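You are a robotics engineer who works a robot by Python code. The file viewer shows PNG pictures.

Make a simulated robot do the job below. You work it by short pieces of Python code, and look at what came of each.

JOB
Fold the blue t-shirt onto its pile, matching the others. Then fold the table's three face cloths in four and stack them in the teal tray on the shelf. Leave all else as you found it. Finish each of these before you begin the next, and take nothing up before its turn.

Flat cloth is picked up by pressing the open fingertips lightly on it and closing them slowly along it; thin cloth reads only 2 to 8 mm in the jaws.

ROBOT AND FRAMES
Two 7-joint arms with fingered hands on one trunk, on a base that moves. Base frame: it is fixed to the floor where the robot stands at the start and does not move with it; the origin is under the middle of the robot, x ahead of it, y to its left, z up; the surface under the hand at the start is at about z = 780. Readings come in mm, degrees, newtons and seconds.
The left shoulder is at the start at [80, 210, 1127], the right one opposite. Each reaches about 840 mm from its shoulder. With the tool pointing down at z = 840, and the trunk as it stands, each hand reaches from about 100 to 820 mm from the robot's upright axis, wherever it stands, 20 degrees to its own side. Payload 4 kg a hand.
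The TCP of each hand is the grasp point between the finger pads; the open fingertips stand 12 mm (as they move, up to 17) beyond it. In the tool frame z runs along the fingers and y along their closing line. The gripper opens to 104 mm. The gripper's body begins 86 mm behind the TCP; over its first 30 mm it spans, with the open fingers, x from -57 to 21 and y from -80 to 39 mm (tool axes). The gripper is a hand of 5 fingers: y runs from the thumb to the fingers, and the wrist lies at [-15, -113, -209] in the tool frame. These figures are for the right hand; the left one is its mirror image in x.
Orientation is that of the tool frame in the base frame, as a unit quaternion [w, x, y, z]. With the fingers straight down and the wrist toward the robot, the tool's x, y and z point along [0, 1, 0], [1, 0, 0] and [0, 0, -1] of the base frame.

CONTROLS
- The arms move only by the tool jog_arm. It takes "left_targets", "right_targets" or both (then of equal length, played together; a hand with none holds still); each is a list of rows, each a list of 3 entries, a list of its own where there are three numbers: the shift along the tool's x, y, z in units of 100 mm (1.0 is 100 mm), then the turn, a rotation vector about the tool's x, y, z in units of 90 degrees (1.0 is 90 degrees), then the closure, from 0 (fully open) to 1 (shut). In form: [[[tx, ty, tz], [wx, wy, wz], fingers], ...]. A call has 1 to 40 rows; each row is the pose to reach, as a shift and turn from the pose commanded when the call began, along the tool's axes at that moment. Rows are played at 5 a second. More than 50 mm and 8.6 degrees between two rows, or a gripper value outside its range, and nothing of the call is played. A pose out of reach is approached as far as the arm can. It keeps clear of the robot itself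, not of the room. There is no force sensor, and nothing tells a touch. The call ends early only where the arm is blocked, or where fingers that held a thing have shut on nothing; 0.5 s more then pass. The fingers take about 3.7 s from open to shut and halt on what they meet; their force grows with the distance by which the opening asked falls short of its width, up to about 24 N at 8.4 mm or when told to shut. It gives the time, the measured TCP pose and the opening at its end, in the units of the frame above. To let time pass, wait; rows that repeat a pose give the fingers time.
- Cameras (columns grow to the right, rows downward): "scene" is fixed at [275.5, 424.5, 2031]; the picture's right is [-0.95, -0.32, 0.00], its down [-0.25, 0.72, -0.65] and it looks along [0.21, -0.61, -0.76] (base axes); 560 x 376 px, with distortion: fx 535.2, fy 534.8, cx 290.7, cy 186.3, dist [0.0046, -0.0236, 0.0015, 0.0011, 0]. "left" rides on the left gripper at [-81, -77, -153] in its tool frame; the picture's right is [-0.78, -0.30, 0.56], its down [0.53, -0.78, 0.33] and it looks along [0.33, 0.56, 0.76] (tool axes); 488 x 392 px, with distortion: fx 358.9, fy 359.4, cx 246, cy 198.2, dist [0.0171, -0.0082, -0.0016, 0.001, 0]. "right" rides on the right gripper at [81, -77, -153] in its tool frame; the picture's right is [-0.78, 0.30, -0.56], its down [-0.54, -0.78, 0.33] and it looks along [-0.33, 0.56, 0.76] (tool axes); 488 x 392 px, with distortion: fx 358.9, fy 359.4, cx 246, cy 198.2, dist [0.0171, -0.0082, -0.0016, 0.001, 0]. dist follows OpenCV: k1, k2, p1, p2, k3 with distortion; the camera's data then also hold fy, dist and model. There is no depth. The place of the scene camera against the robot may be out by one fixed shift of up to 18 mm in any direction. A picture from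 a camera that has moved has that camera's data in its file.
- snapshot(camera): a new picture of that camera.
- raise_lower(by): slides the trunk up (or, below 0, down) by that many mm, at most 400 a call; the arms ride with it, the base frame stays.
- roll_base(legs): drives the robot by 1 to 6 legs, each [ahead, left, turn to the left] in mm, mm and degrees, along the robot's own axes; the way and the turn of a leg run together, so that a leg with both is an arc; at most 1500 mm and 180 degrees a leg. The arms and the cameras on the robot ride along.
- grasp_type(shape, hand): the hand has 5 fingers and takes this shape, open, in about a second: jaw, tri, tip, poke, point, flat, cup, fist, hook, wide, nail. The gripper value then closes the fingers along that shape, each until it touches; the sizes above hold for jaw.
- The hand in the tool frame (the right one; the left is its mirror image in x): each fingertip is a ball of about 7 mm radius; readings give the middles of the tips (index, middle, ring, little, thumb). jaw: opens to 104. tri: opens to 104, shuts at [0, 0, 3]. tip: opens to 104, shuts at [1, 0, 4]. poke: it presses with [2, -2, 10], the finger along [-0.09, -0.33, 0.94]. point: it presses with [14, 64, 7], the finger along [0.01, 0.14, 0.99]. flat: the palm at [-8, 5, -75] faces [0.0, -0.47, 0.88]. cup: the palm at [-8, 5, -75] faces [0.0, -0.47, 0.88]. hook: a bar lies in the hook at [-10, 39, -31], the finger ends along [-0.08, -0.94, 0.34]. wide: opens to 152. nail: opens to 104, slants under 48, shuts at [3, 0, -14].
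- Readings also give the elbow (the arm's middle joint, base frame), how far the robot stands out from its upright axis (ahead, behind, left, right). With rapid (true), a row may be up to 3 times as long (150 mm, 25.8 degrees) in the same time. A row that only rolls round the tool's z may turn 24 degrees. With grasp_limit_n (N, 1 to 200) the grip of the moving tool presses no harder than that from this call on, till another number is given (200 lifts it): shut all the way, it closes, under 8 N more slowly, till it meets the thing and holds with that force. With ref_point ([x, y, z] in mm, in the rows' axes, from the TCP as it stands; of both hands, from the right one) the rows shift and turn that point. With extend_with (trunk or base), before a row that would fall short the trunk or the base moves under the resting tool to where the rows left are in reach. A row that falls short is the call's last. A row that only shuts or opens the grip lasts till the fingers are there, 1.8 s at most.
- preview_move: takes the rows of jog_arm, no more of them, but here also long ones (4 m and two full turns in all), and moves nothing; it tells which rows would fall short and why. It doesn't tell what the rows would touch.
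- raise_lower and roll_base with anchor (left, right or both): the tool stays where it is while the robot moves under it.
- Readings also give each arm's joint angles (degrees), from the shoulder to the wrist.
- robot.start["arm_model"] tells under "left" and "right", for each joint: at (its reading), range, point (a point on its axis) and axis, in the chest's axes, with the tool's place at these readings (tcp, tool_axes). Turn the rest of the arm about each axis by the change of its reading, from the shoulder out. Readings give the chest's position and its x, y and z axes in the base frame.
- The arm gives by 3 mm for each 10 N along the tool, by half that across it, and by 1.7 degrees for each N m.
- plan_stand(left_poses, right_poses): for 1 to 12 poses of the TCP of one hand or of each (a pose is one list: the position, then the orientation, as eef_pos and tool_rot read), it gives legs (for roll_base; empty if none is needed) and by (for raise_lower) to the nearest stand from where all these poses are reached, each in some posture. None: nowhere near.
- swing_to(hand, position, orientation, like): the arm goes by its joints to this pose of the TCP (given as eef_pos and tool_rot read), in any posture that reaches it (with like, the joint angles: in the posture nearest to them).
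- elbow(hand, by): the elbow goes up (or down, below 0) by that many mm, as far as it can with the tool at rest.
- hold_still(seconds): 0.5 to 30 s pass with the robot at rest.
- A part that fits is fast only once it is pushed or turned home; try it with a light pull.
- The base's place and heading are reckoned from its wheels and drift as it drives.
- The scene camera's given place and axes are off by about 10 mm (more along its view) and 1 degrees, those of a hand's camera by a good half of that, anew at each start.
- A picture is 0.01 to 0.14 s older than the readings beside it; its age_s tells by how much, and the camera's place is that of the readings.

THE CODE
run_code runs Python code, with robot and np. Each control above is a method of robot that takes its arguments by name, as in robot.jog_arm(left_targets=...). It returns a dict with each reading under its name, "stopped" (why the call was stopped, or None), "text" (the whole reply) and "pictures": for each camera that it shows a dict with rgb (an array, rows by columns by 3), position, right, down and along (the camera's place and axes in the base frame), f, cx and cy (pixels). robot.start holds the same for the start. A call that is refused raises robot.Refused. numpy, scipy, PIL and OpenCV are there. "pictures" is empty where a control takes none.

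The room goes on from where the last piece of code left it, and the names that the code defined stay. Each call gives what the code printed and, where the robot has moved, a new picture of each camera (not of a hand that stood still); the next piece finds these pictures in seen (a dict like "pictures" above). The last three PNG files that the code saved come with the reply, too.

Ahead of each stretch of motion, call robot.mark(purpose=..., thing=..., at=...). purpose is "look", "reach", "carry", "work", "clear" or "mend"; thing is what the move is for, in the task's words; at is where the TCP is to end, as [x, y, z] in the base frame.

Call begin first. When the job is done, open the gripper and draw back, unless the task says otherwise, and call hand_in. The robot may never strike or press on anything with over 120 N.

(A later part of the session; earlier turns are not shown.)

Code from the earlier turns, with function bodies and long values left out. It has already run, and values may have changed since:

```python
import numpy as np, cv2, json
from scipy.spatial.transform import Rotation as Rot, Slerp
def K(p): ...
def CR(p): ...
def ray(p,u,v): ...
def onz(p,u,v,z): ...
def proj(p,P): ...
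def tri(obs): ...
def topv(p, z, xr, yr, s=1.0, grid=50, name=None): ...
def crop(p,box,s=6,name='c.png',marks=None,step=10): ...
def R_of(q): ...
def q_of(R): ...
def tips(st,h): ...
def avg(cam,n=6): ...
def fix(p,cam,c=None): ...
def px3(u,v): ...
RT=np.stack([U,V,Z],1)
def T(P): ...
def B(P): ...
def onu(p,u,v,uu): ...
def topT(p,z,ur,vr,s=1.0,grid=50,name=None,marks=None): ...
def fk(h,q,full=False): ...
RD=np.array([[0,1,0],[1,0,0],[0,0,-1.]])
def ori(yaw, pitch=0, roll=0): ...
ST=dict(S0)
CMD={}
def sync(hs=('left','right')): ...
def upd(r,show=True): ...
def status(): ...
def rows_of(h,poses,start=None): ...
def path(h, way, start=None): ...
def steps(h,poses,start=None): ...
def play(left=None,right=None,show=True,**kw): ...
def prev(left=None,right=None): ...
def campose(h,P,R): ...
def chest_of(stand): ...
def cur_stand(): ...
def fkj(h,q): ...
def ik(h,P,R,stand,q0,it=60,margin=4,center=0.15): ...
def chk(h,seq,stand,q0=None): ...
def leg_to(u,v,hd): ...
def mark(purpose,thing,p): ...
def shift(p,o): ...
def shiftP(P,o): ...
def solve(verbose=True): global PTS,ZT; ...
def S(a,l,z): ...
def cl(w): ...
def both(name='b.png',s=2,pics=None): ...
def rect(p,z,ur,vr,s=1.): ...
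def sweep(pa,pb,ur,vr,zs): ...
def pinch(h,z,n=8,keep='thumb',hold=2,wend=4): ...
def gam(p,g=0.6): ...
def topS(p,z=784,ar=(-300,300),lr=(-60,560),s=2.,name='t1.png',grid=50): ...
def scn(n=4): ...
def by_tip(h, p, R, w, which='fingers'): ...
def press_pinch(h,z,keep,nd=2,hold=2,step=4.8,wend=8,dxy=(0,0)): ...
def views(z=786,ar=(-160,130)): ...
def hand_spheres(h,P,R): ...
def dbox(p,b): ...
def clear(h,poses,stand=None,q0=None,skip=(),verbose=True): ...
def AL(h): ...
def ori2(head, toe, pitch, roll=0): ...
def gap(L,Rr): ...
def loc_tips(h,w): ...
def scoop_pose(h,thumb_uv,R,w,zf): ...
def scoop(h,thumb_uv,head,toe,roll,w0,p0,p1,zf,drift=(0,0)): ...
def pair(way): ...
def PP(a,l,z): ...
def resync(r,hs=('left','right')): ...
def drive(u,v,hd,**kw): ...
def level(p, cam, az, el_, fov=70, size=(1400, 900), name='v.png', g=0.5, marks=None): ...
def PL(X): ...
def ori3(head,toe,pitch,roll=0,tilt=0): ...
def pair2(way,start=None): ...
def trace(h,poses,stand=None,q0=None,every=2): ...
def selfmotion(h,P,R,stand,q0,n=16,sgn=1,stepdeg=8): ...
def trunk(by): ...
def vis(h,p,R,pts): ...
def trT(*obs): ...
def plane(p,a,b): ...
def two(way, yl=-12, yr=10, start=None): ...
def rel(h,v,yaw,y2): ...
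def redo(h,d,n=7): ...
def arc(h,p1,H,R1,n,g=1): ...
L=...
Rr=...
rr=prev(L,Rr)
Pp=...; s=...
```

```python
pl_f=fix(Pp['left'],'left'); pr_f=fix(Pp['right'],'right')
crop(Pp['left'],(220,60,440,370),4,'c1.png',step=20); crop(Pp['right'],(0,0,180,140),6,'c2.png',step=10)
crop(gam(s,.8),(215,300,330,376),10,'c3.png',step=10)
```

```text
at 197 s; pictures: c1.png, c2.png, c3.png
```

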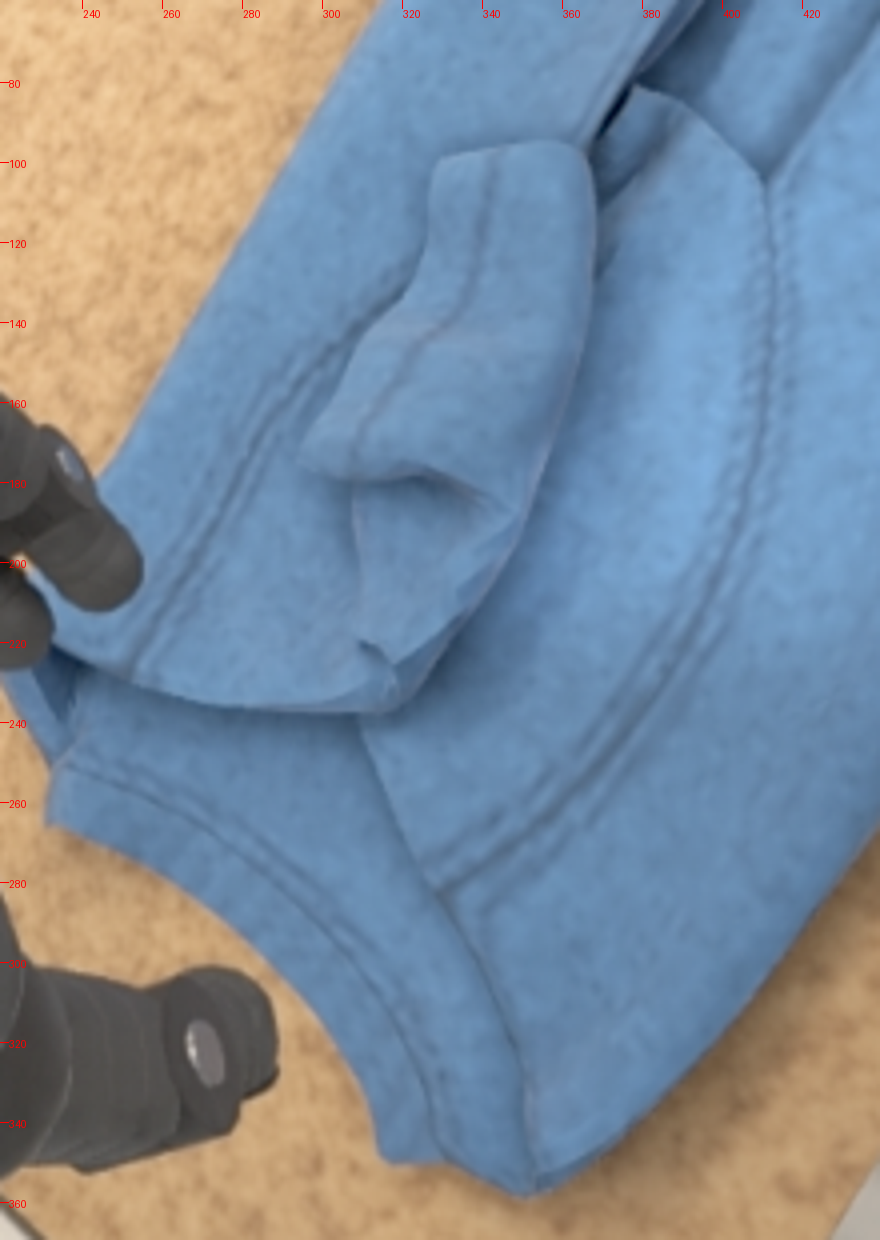

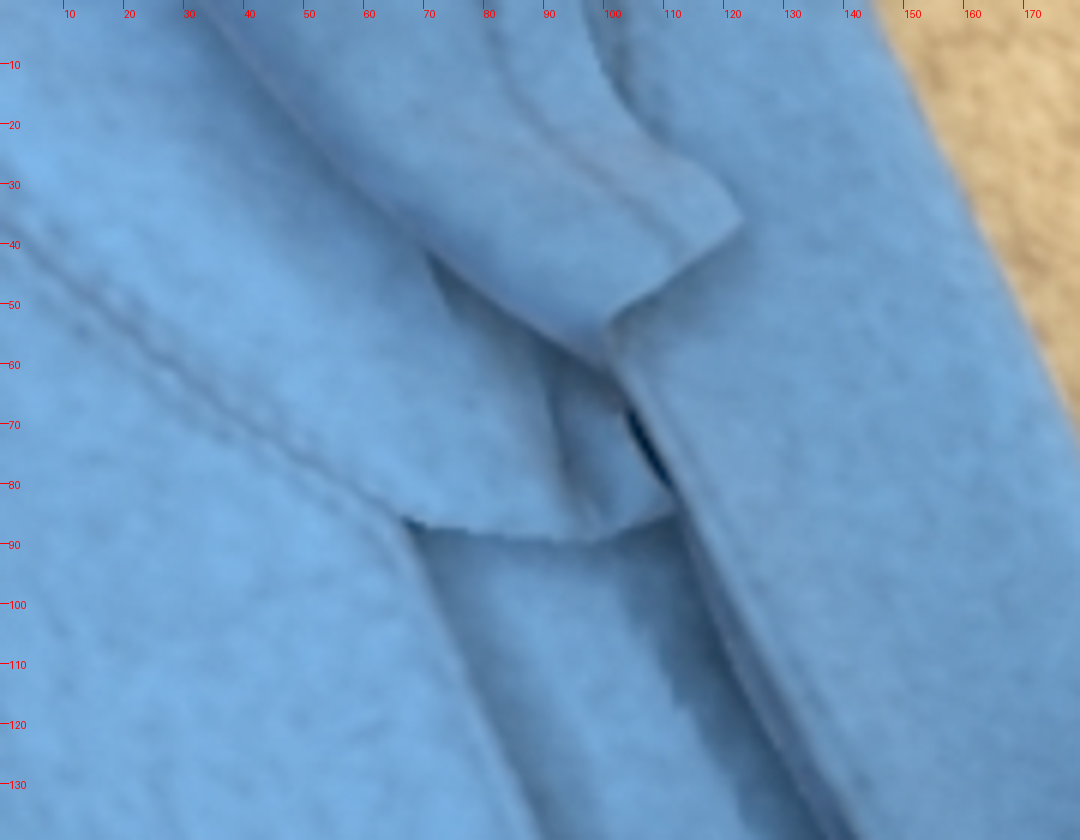

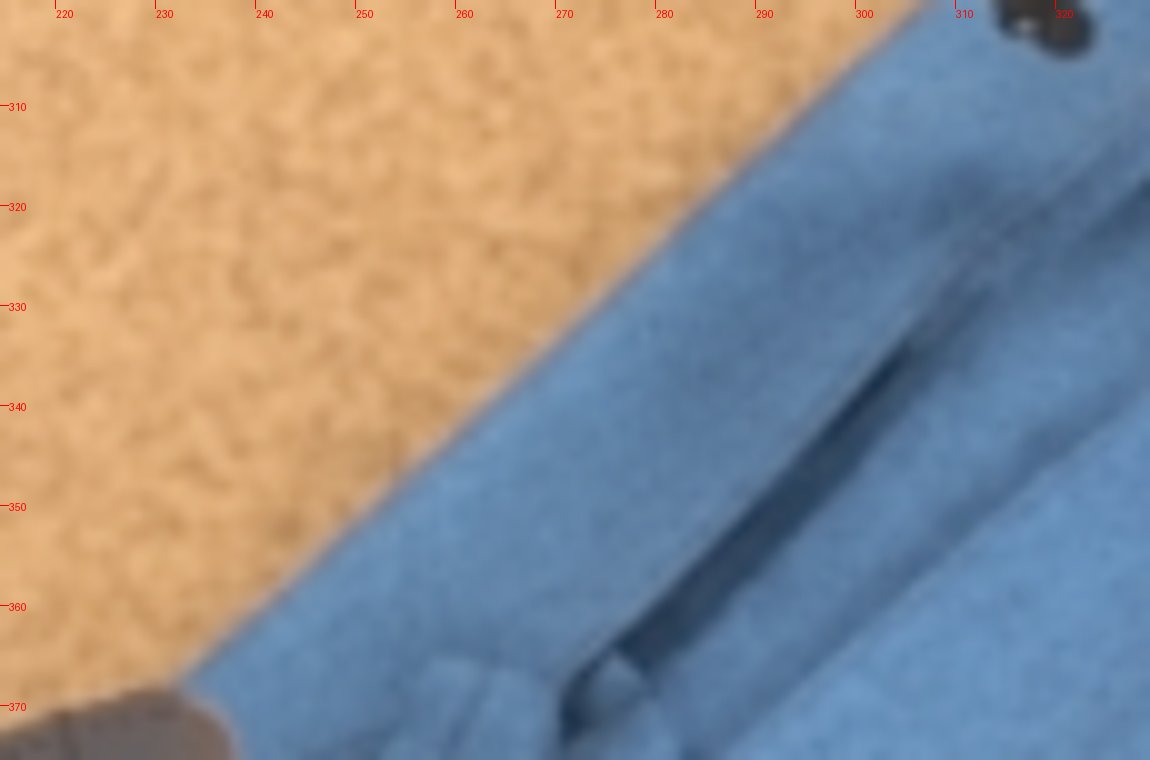

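```python
print('cuff corner',trT((pl_f,328,99),(pr_f,123,36)))
print('stitch end',trT((pl_f,344,96),(pr_f,113,43)))
print('fold end',trT((pl_f,364,96),(pr_f,101,53)))
print('stitch bend',trT((pl_f,336,137),(pr_f,87,19)))
print('near armpit',trT((pl_f,411,104),(pr_f,66,86)))
print('near cuff',trT((pl_f,379,81),(pr_f,112,85)))
```

```text
cuff corner (array([487.8, 206.4, 804.9]), array([0.8, 0.8]))
stitch end (array([474.1, 200.6, 808.6]), array([0.4, 0.4]))
fold end (array([459.5, 195.1, 807.8]), array([0.6, 0.6]))
stitch bend (array([469.5, 232. , 794.7]), array([0.5, 0.5]))
near armpit (array([426.7, 184.3, 791.1]), array([0., 0.]))
near cuff (array([460.8, 174.1, 791.9]), array([0.4, 0.4]))
at 197 s; pictures: none, as the robot has not moved
```

```python
def oriT(yaw,tilt,pitch=0):
    # tilt about the table's u axis: >0 fingers point left
    return RT@Rot.from_euler('x',tilt,degrees=True).as_matrix()@Rot.from_euler('z',yaw,degrees=True).as_matrix()@Rot.from_euler('y',-pitch,degrees=True).as_matrix()@RD
def foldtest(stand,yl,yr,tilt,nearL=True,verbose=False):
    near=[np.array([378,350,792.]),np.array([350,-48,815.])]; far=[np.array([520,335,792.]),np.array([492,-40,815.])]
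    out={}
    for h,ab,y in (('left',near if nearL else far,yl),('right',far if nearL else near,yr)):
        ps=[]
        for t in np.linspace(0,1,9):
            p=ab[0]+(ab[1]-ab[0])*t+[0,0,120*np.sin(np.pi*t)**.7 if 0<t<1 else 0]
            ps.append((B(p),oriT(y[0]+(y[1]-y[0])*t,tilt*t),1))
        q=np.array(ST[h+'_joint angles']); es=[]; 
        for i,(P,R,g) in enumerate(ps):
            q,e,pts=ik(h,P,R,stand,q,it=60); es.append(round(e))
            if verbose and i%2==0: print(h,q.round(0),'elb',pts[3].round(),'wr',pts[5].round())
        out[h]=(ps,es)
    print(stand,yl,yr,tilt,nearL,out['left'][1],out['right'][1],gap(out['left'][0],out['right'][0]))
for st in ((-23,144,0,1164),(50,144,0,1164),(50,144,0,1100)):
    for nl in (True,False):
        foldtest(st,(-90,-90),(86,86),30,nl); foldtest(st,(-75,-75),(70,70),30,nl)
```

```text
(-23, 144, 0, 1164) (-90, -90) (86, 86) 30 True [0, 0, 0, 0, 0, 0, 0, 0, 0] [0, 0, 0, 0, 0, 0, 0, 0, 0] (33, 8, 5, 10)
(-23, 144, 0, 1164) (-75, -75) (70, 70) 30 True [0, 0, 0, 0, 0, 0, 0, 0, 0] [0, 0, 0, 0, 0, 0, 0, 0, 0] (12, 8, 6, 10)
(-23, 144, 0, 1164) (-90, -90) (86, 86) 30 False [0, 0, 0, 0, 0, 0, 0, 0, 98] [0, 0, 0, 0, 0, 0, 0, 0, 0] (38, 0, 10, 5)
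(-23, 144, 0, 1164) (-75, -75) (70, 70) 30 False [0, 0, 0, 0, 0, 0, 0, 0, 0] [0, 0, 0, 0, 0, 0, 0, 0, 0] (18, 0, 10, 6)
(50, 144, 0, 1164) (-90, -90) (86, 86) 30 True [0, 0, 0, 0, 0, 0, 0, 0, 0] [0, 0, 0, 0, 0, 0, 0, 0, 0] (33, 8, 5, 10)
(50, 144, 0, 1164) (-75, -75) (70, 70) 30 True [0, 0, 0, 0, 0, 0, 0, 0, 0] [0, 0, 0, 0, 0, 0, 0, 0, 0] (12, 8, 6, 10)
(50, 144, 0, 1164) (-90, -90) (86, 86) 30 False [0, 0, 0, 0, 0, 0, 0, 0, 0] [0, 0, 0, 0, 0, 0, 0, 0, 0] (38, 0, 10, 5)
(50, 144, 0, 1164) (-75, -75) (70, 70) 30 False [0, 0, 0, 0, 0, 0, 0, 0, 0] [0, 0, 0, 0, 0, 0, 0, 40, 77] (18, 0, 10, 6)
(50, 144, 0, 1100) (-90, -90) (86, 86) 30 True [0, 0, 0, 0, 0, 0, 0, 0, 0] [0, 0, 0, 0, 0, 0, 0, 0, 0] (33, 8, 5, 10)
(50, 144, 0, 1100) (-75, -75) (70, 70) 30 True [0, 0, 0, 0, 0, 0, 0, 0, 0] [0, 0, 0, 0, 0, 0, 0, 0, 0] (12, 8, 6, 10)
(50, 144, 0, 1100) (-90, -90) (86, 86) 30 False [0, 0, 0, 0, 0, 0, 0, 0, 0] [0, 0, 0, 0, 0, 0, 0, 0, 0] (38, 0, 10, 5)
(50, 144, 0, 1100) (-75, -75) (70, 70) 30 False [0, 0, 0, 0, 0, 0, 0, 0, 0] [0, 0, 0, 0, 0, 0, 0, 0, 25] (18, 0, 10, 6)
at 197 s; pictures: none, as the robot has not moved
```

```python
foldtest(cur_stand(),(-92,-92),(84,84),30,True,True)
L=path('left',[(9,[380,362,850],ori(-92,0,0),cl(58))])
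Rr=path('right',[(6,[490,170,915],ori(58,-5,0),cl(56)),(6,[520,340,850],ori(84,0,0),cl(56))])
print(gap(L,Rr),steps('left',L),steps('right',Rr)); clear('left',L); clear('right',Rr)
sL=(L[-1][0],L[-1][1],1); sR=(Rr[-1][0],Rr[-1][1],1)
L2=path('left',[(2,[378,350,792],ori(-92,0,0),1),(6,[364,150,920],oriT(-92,15),1),(6,[350,-48,815],oriT(-92,30),1)],start=sL)
R2=path('right',[(2,[520,335,792],ori(84,0,0),1),(6,[506,145,920],oriT(84,15),1),(6,[492,-40,815],oriT(84,30),1)],start=sR)
rr=prev(L+[L[-1]]*3+L2,Rr+R2)
```

```text
left [  67.   70. -106.   92.  106.  -62.  -76.] elb [ 153.  626. 1067.] wr [ 397.  463. 1001.]
left [ 49.  79. -93. 105.  98. -67. -40.] elb [ 237.  594. 1111.] wr [ 390.  335. 1114.]
left [ 24.  85. -88.  99.  92. -72. -18.] elb [ 322.  500. 1136.] wr [ 383.  206. 1155.]
left [ -0.  84. -89.  82.  88. -76.  -9.] elb [ 357.  376. 1136.] wr [ 376.   76. 1140.]
left [-28.  76. -90.  50.  82. -75. -14.] elb [ 326.  240. 1094.] wr [ 369.  -55. 1053.]
right [-24.  59. -28.  31.  53. -63. -54.] elb [291.  29. 996.] wr [ 523.  221. 1001.]
right [ -5.  52. -29.  63.  59. -81. -48.] elb [286. -54. 967.] wr [ 516.  101. 1084.]
right [ 14.  49. -35.  73.  73. -86. -53.] elb [ 267. -127.  957.] wr [ 509.  -17. 1096.]
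right [ 34.  47. -44.  72.  88. -87. -66.] elb [ 226. -190.  949.] wr [ 502. -132. 1053.]
right [ 45.  46. -53.  52. 102. -90. -92.] elb [ 195. -222.  949.] wr [ 495. -244.  939.]
(np.float64(-18.255626017887945), np.float64(146.24620377532884), 0.10000000000000142, np.float64(1164.3)) (-92, -92) (84, 84) 30 True [0, 0, 0, 0, 0, 0, 0, 0, 0] [0, 0, 0, 0, 0, 0, 0, 0, 0] (31, 8, 5, 10)
(50, 11, 5, 10) (np.float64(15.1), np.float64(7.0)) (np.float64(40.6), np.float64(4.7))
left ik err 0.0 {} q [ 69.  66. -90.  95. 100. -78. -70.]
right ik err 0.1 {} q [-15.  70. -63.  37.  81. -60. -43.]
every row is in reach
left fingertips at the last pose, as now bent (base frame): [[289.0, -199.0, 793.0], [304.0, -206.0, 792.0], [319.0, -215.0, 796.0], [330.0, -228.0, 805.0], [320.0, -148.0, 828.0]]
right fingertips at the last pose, as now bent (base frame): [[450.0, -194.0, 828.0], [465.0, -202.0, 828.0], [479.0, -212.0, 830.0], [491.0, -222.0, 841.0], [425.0, -250.0, 794.0]]
at 197 s; pictures: scene
```

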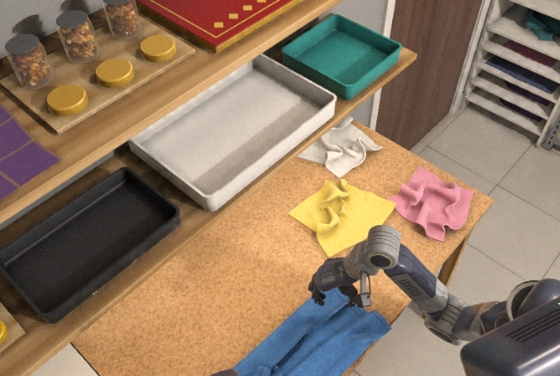

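```python
mark('reach','blue t-shirt',[378,362,792])
play(L,Rr)
Pp={c:gam(avg(c,3),.7) for c in ('left','right')}; both('b1.png',2,Pp)
pl_g=fix(Pp['left'],'left'); pr_g=fix(Pp['right'],'right')
topT(pl_g,790,(310,600),(130,450),3.5,name='t1.png'); topT(pr_g,790,(310,600),(200,470),3.5,name='t2.png')
```

```text
t 200.8 stopped None base [-23. 144.] 0.1 chest z 1163.8
  left [379.8 363.7 849.6] err [-0.2  1.7 -0.4] 0.2 w 57.4 tip z [839.2 838.5 842.6 854.5 838.9] elbow [ 144.  637. 1098.]
  right [521.1 340.1 851.3] err [1.1 0.1 1.3] 0.4 w 54.8 tip z [840.2 840.1 844.8 856.7 841.1] elbow [ 305.   20. 1013.]
at 201 s; pictures: scene, right, left, b1.png, t1.png, t2.png
```

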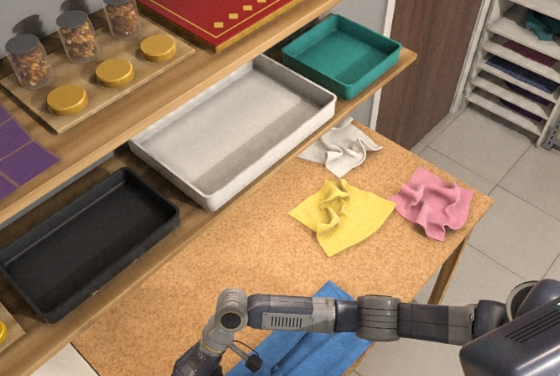

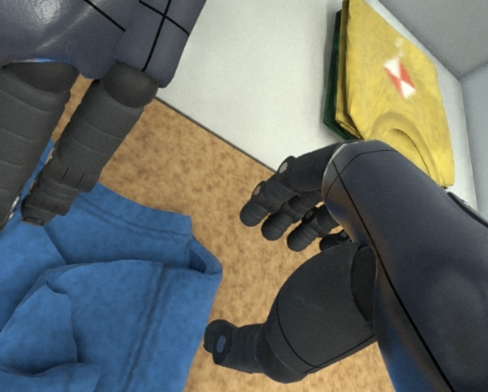

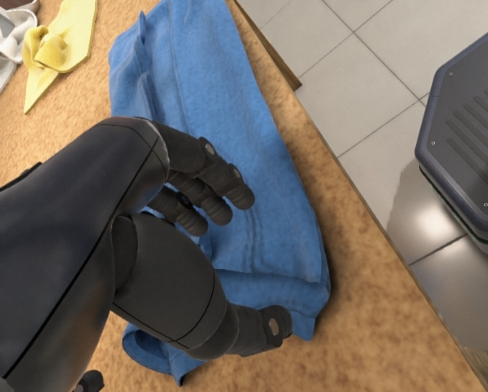

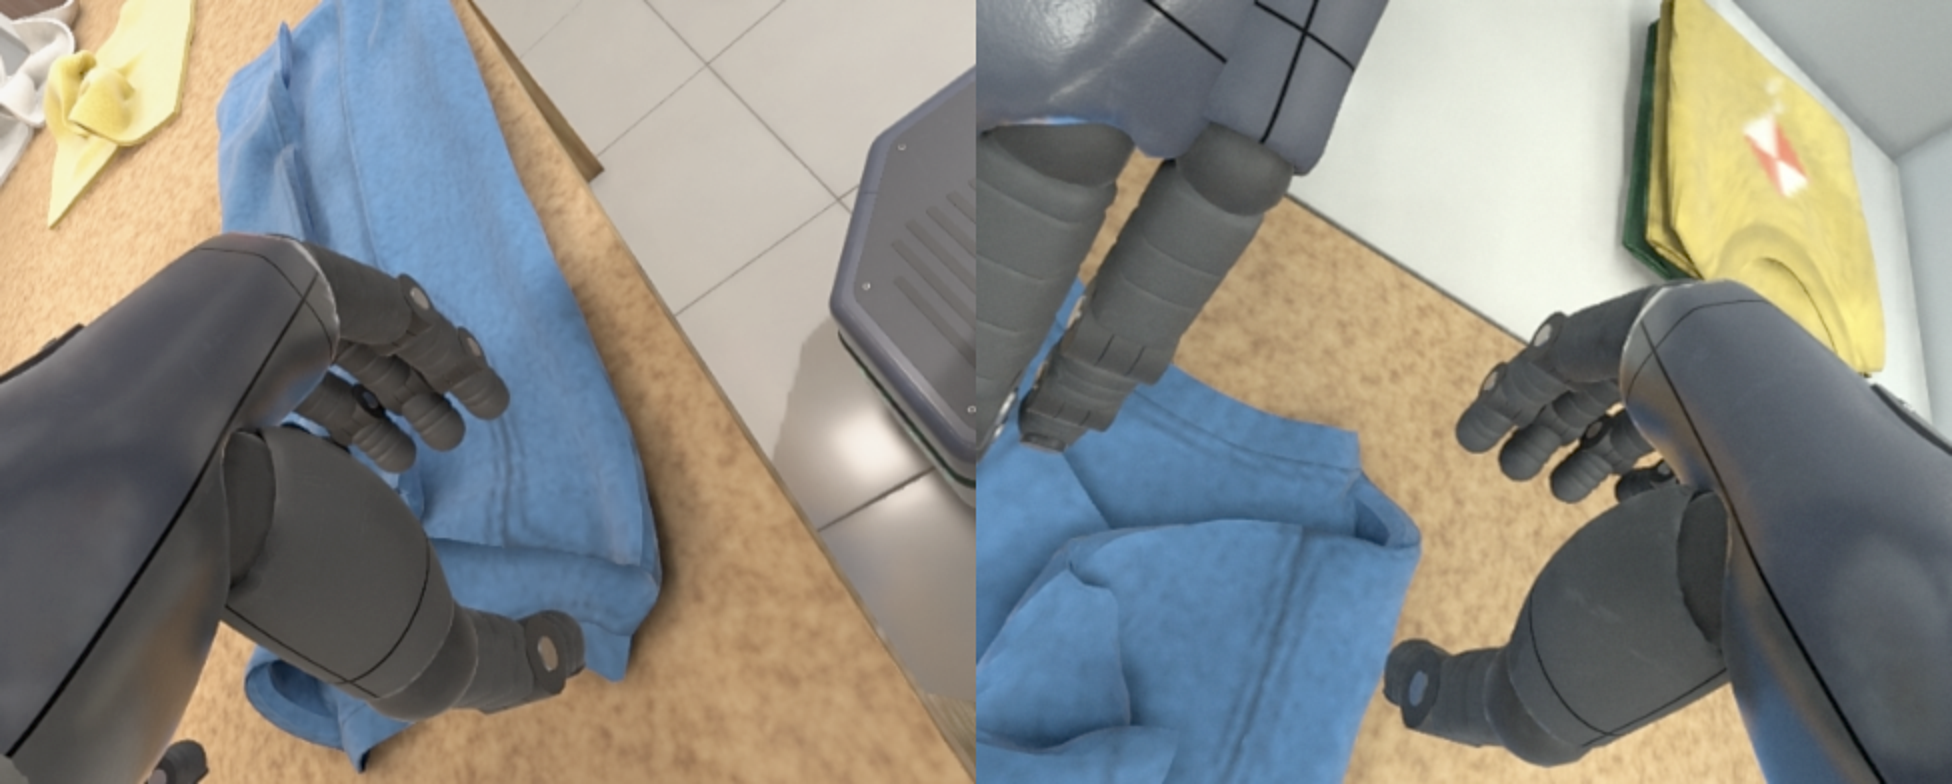

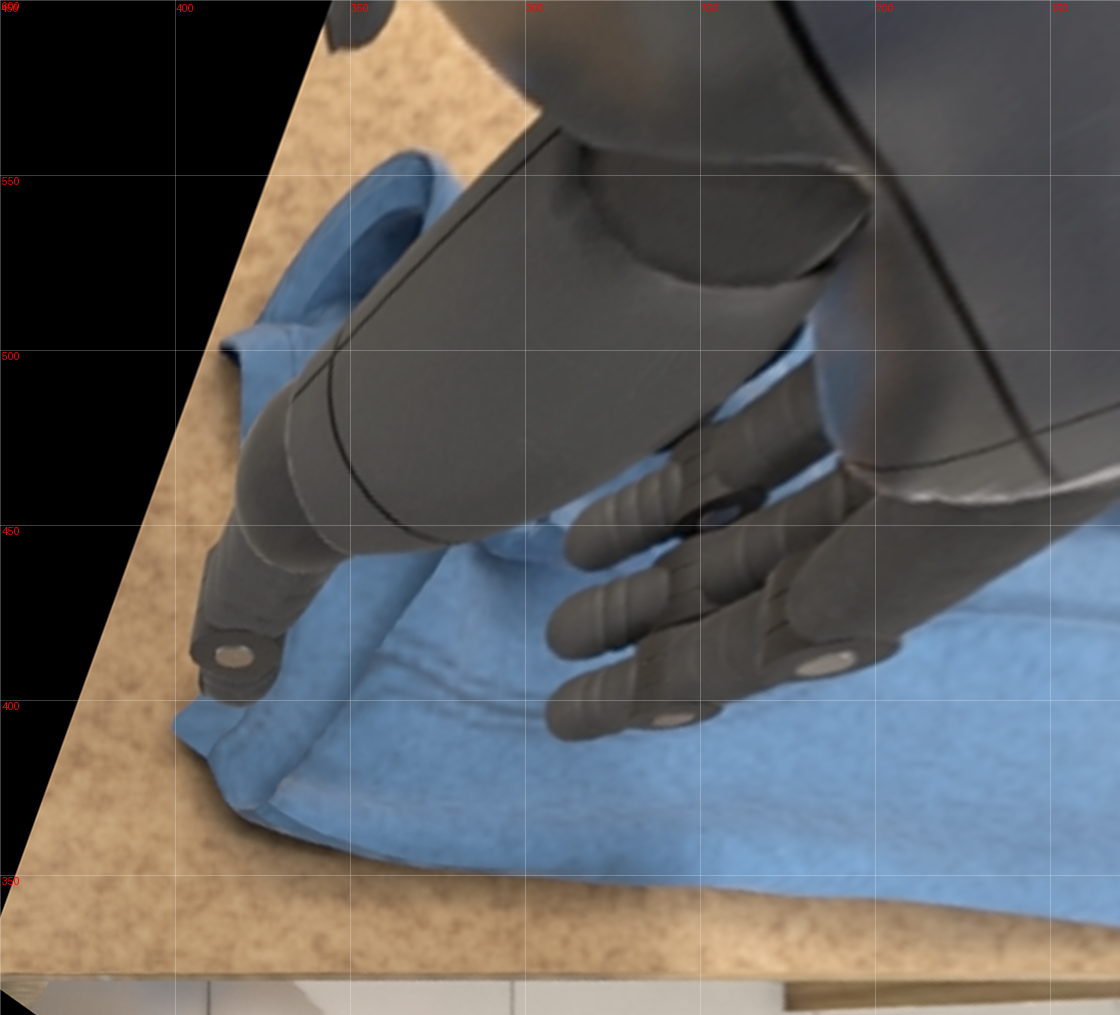

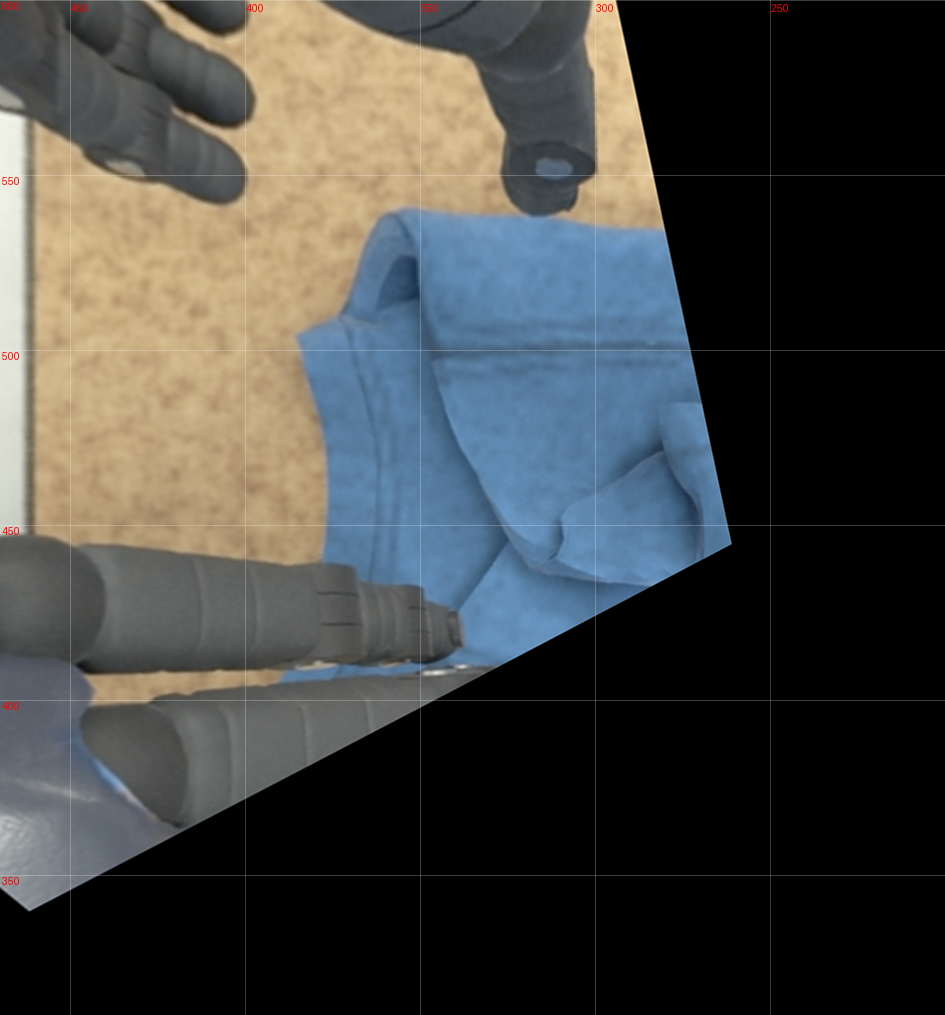

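```python
dR,cR=scoop('right',[517,319],84,0,0,54,-3,-8,778.8)
dR=redo('right',dR,3)
dL=path('left',[(3,[379,368,817],ori(-92,3,0),cl(54)),(3,[379,368,792.3],ori(-92,3,0),cl(54))])
mark('reach','blue t-shirt',[379,355,792])
play(dL,dR)
Pa={c:gam(avg(c,1),.7) for c in ('left','right')}; both('b0.png',2,Pa)
cL=press_pinch('left',792.0,0.55,nd=1)
play(cL,cR)
Pp={c:gam(avg(c,2),.7) for c in ('left','right')}; both('b1.png',2,Pp)
```

```text
right start [520.6 352.9 791.6] thumb z 783.4
right end [518.4 332.2 791.6] thumb z 783.4
t 202.3 stopped None base [-23. 144.] 0.1 chest z 1164.9
  left [378.6 370.  793.8] err [-0.4  2.   1.5] 0.2 w 53.1 tip z [783.6 784.4 788.1 800.8 781.5] elbow [ 135.  627. 1062.]
  right [521.7 353.4 793.8] err [1.1 0.5 2.2] 0.5 w 53.7 tip z [780.5 781.4 785.  796.5 785.3] elbow [ 297.   48. 1021.]
t 205.7 stopped None base [-23. 144.] 0.1 chest z 1163.7
  left [379.1 356.7 794.2] err [0.6 1.4 2.2] 0.1 w 6.0 tip z [784.  784.5 786.3 799.4 787.1] elbow [ 142.  627. 1063.]
  right [520.1 333.3 794.1] err [1.7 1.1 2.5] 0.7 w 4.6 tip z [781.3 781.5 786.3 798.8 786.9] elbow [ 300.   43. 1022.]
at 206 s; pictures: scene, right, left, b0.png, b1.png
```

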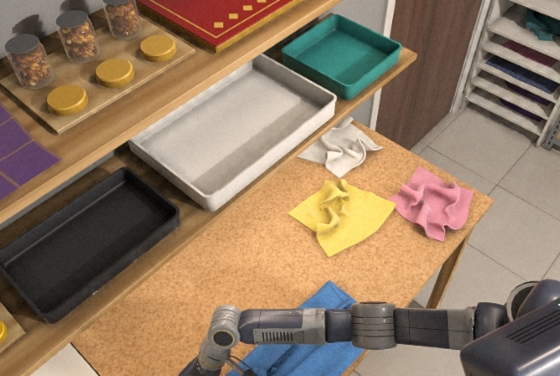

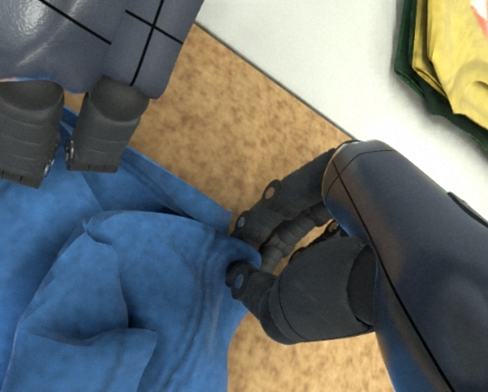

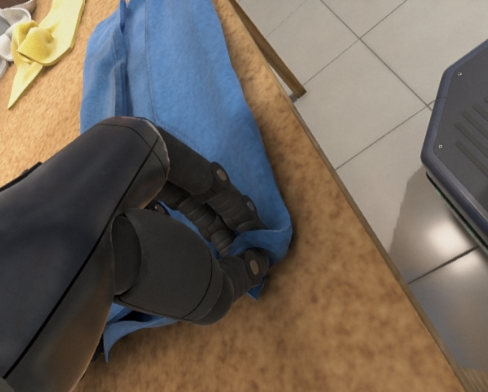

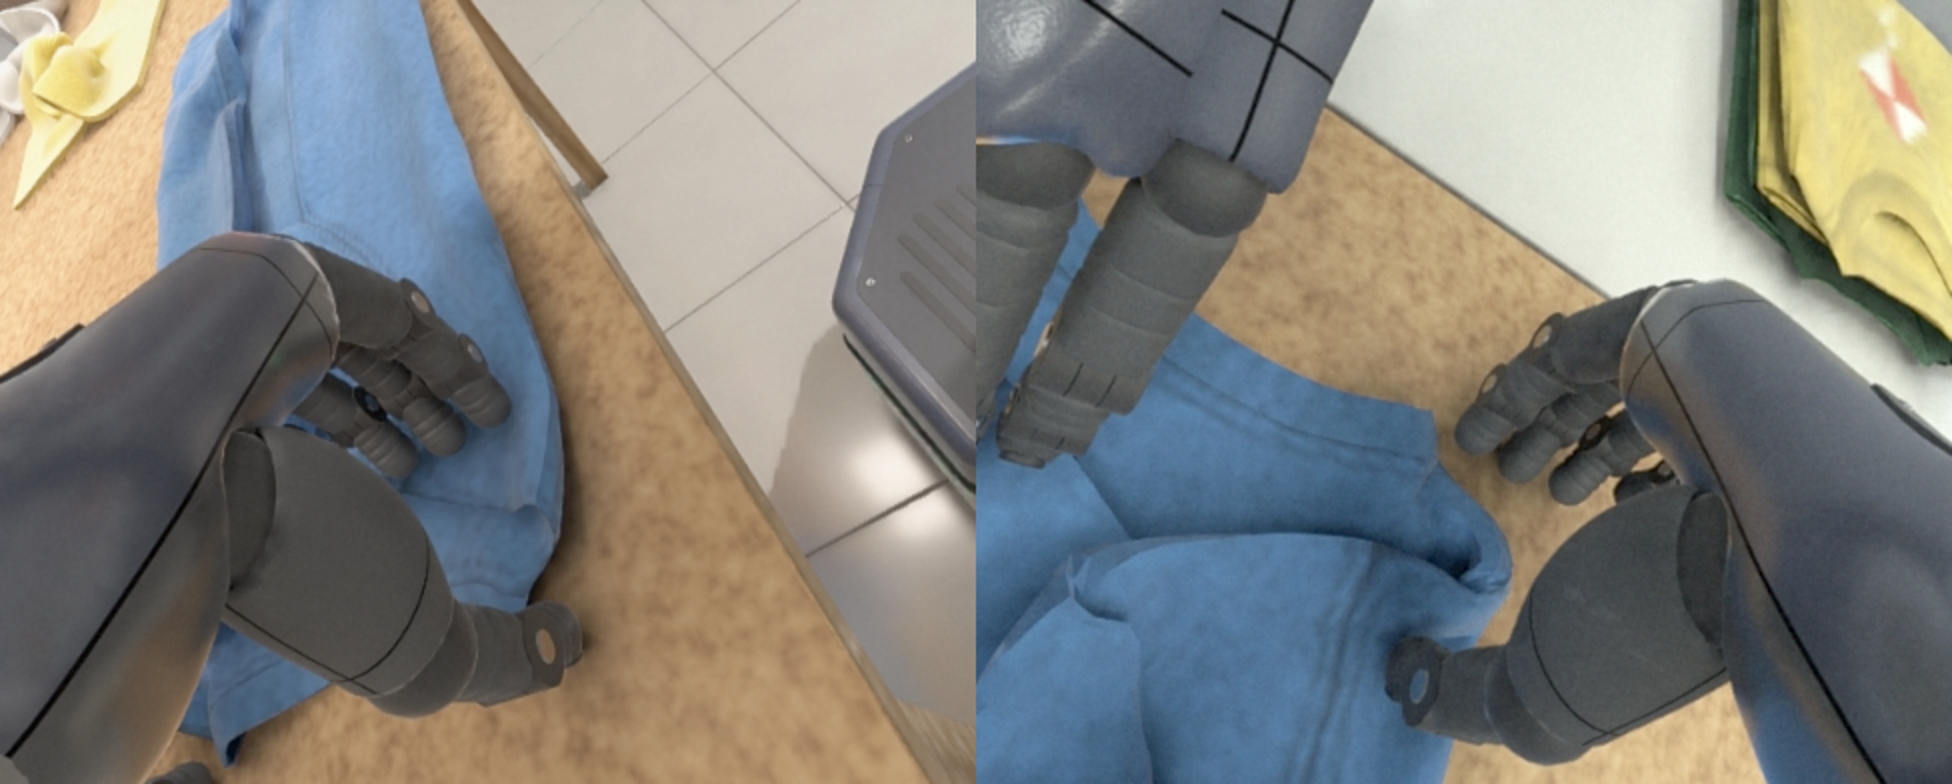

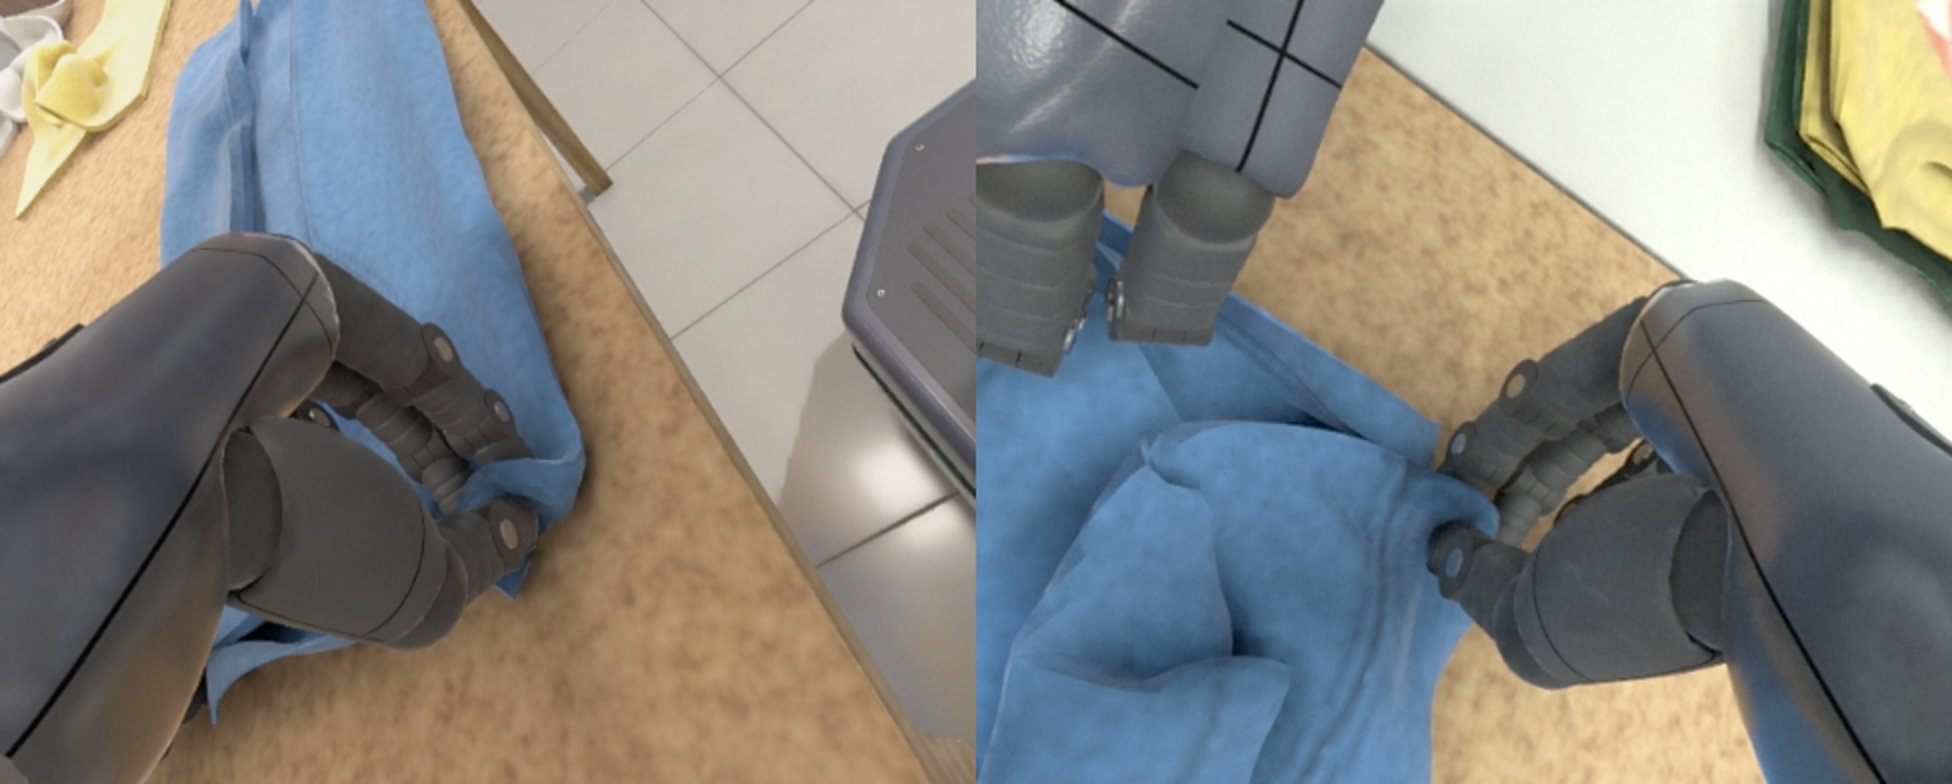

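```python
def arcT(h,p1,H,yaw0,yaw1,tilt1,n):
    return arc(h,p1,H,oriT(yaw1,tilt1),n)
L=arc('left',[353,-12,818],112,oriT(-93,30),18); Rr=arc('right',[494,-15,818],112,oriT(85,30),18)
print([T(p[0]).round().tolist() for p in L]); print(gap(L,Rr)); clear('left',L); clear('right',Rr); rr=prev(L,Rr)
if 'every row' in rr['text']:
    mark('work','blue t-shirt',[353,-27,815])
    play(L[:6],Rr[:6])
    Pp={c:gam(avg(c,2),.7) for c in ('left','right')}; both('b1.png',2,Pp)
```

```text
[[378.0, 344.0, 815.0], [377.0, 329.0, 833.0], [376.0, 312.0, 850.0], [374.0, 293.0, 866.0], [373.0, 272.0, 881.0], [371.0, 248.0, 895.0], [369.0, 223.0, 906.0], [368.0, 198.0, 913.0], [366.0, 172.0, 917.0], [364.0, 146.0, 917.0], [362.0, 120.0, 913.0], [360.0, 95.0, 906.0], [359.0, 72.0, 896.0], [357.0, 50.0, 883.0], [356.0, 31.0, 870.0], [355.0, 14.0, 855.0], [354.0, -0.0, 839.0], [353.0, -12.0, 818.0]]
(41, 16, 5, 10)
left ik err 0.0 {'table': (19, 17, 0)} q [-20.  75. -89.  59.  80. -77. -14.]
right ik err 0.0 {'table': (38, 17, 7)} q [ 45.  48. -59.  54. 107. -86. -91.]
every row is in reach
left fingertips at the last pose, as now bent (base frame): [[311.0, -147.0, 808.0], [329.0, -155.0, 807.0], [347.0, -159.0, 812.0], [357.0, -173.0, 822.0], [323.0, -140.0, 818.0]]
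right fingertips at the last pose, as now bent (base frame): [[450.0, -189.0, 820.0], [464.0, -198.0, 818.0], [478.0, -212.0, 819.0], [489.0, -223.0, 829.0], [448.0, -204.0, 816.0]]
t 208.1 stopped None base [-23. 144.] 0.1 chest z 1164.4
  left [371.4 249.7 894.3] err [ 0.3  1.5 -0.5] 0.3 w 5.0 tip z [881.7 881.8 885.8 897.8 887.5] elbow [ 243.  593. 1150.]
  right [511.7 230.9 895.3] err [ 0.4 -0.1  0.8] 0.4 w 3.6 tip z [885.3 884.4 888.1 901.4 887.6] elbow [289. -61. 973.]
at 208 s; pictures: scene, right, left, b1.png
```

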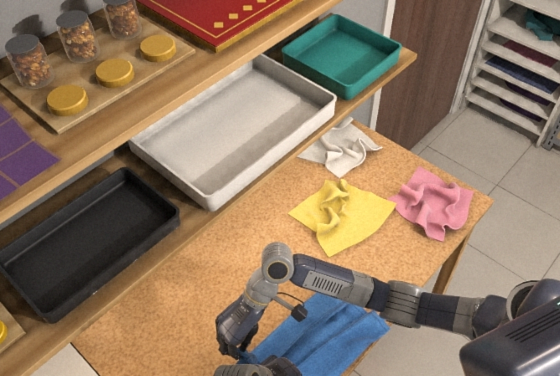

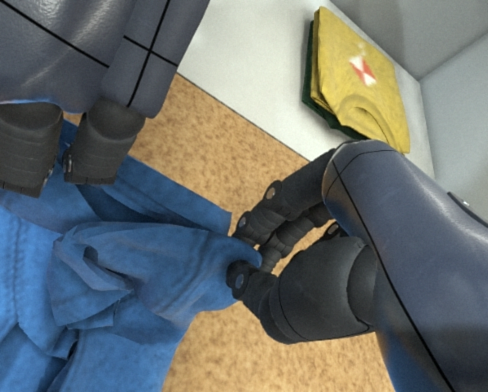

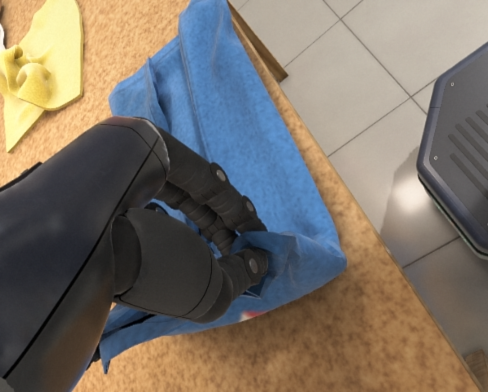

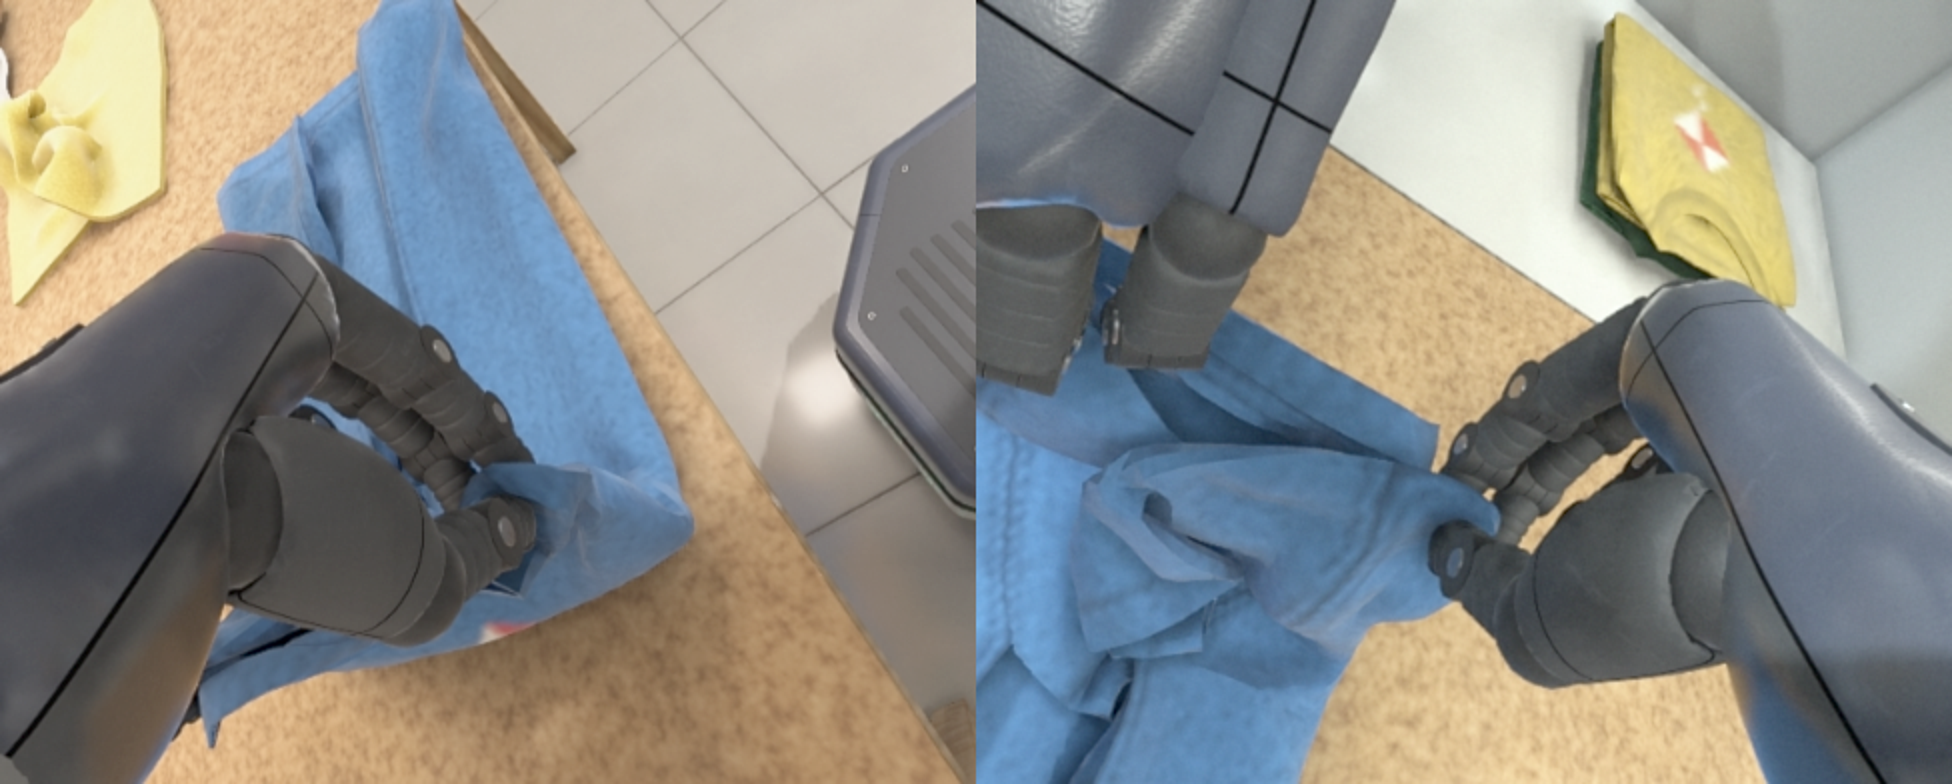

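```python
def bump(ps,amp):
    n=len(ps); return [(P+np.array([0,0,amp*np.sin(np.pi*(i+1)/n)**1.0*(1 if i<n-1 else 0)]),R,g) for i,(P,R,g) in enumerate(ps)]
L2=[(P+np.array([0,0,a]),R,g) for (P,R,g),a in zip(L[6:],[10,18,24,26,24,20,15,10,6,3,1,0])]
R2=[(P+np.array([0,0,a]),R,g) for (P,R,g),a in zip(Rr[6:],[10,18,24,26,24,20,15,10,6,3,1,0])]
play(L2,R2)
Pp={c:gam(avg(c,2),.7) for c in ('left','right')}; both('b1.png',2,Pp)
s=scn(); topT(gam(s,.8),795,(290,620),(-170,300),3,name='t.png')
topT(fix(Pp['right'],'right'),800,(290,620),(-130,250),3,name='t2.png')
```

```text
t 211.6 stopped None base [-23. 144.] 0.1 chest z 1166.3
  left [353.  -11.1 816.3] err [ 0.   0.9 -1.7] 0.3 w 4.8 tip z [800.1 800.5 805.9 815.3 811.2] elbow [ 346.  268. 1146.]
  right [494.9 -14.9 817.9] err [ 0.9  0.1 -0.1] 0.4 w 3.3 tip z [812.6 811.1 810.8 823.1 809.2] elbow [ 204. -148.  917.]
at 212 s; pictures: scene, right, left, b1.png, t.png, t2.png
```

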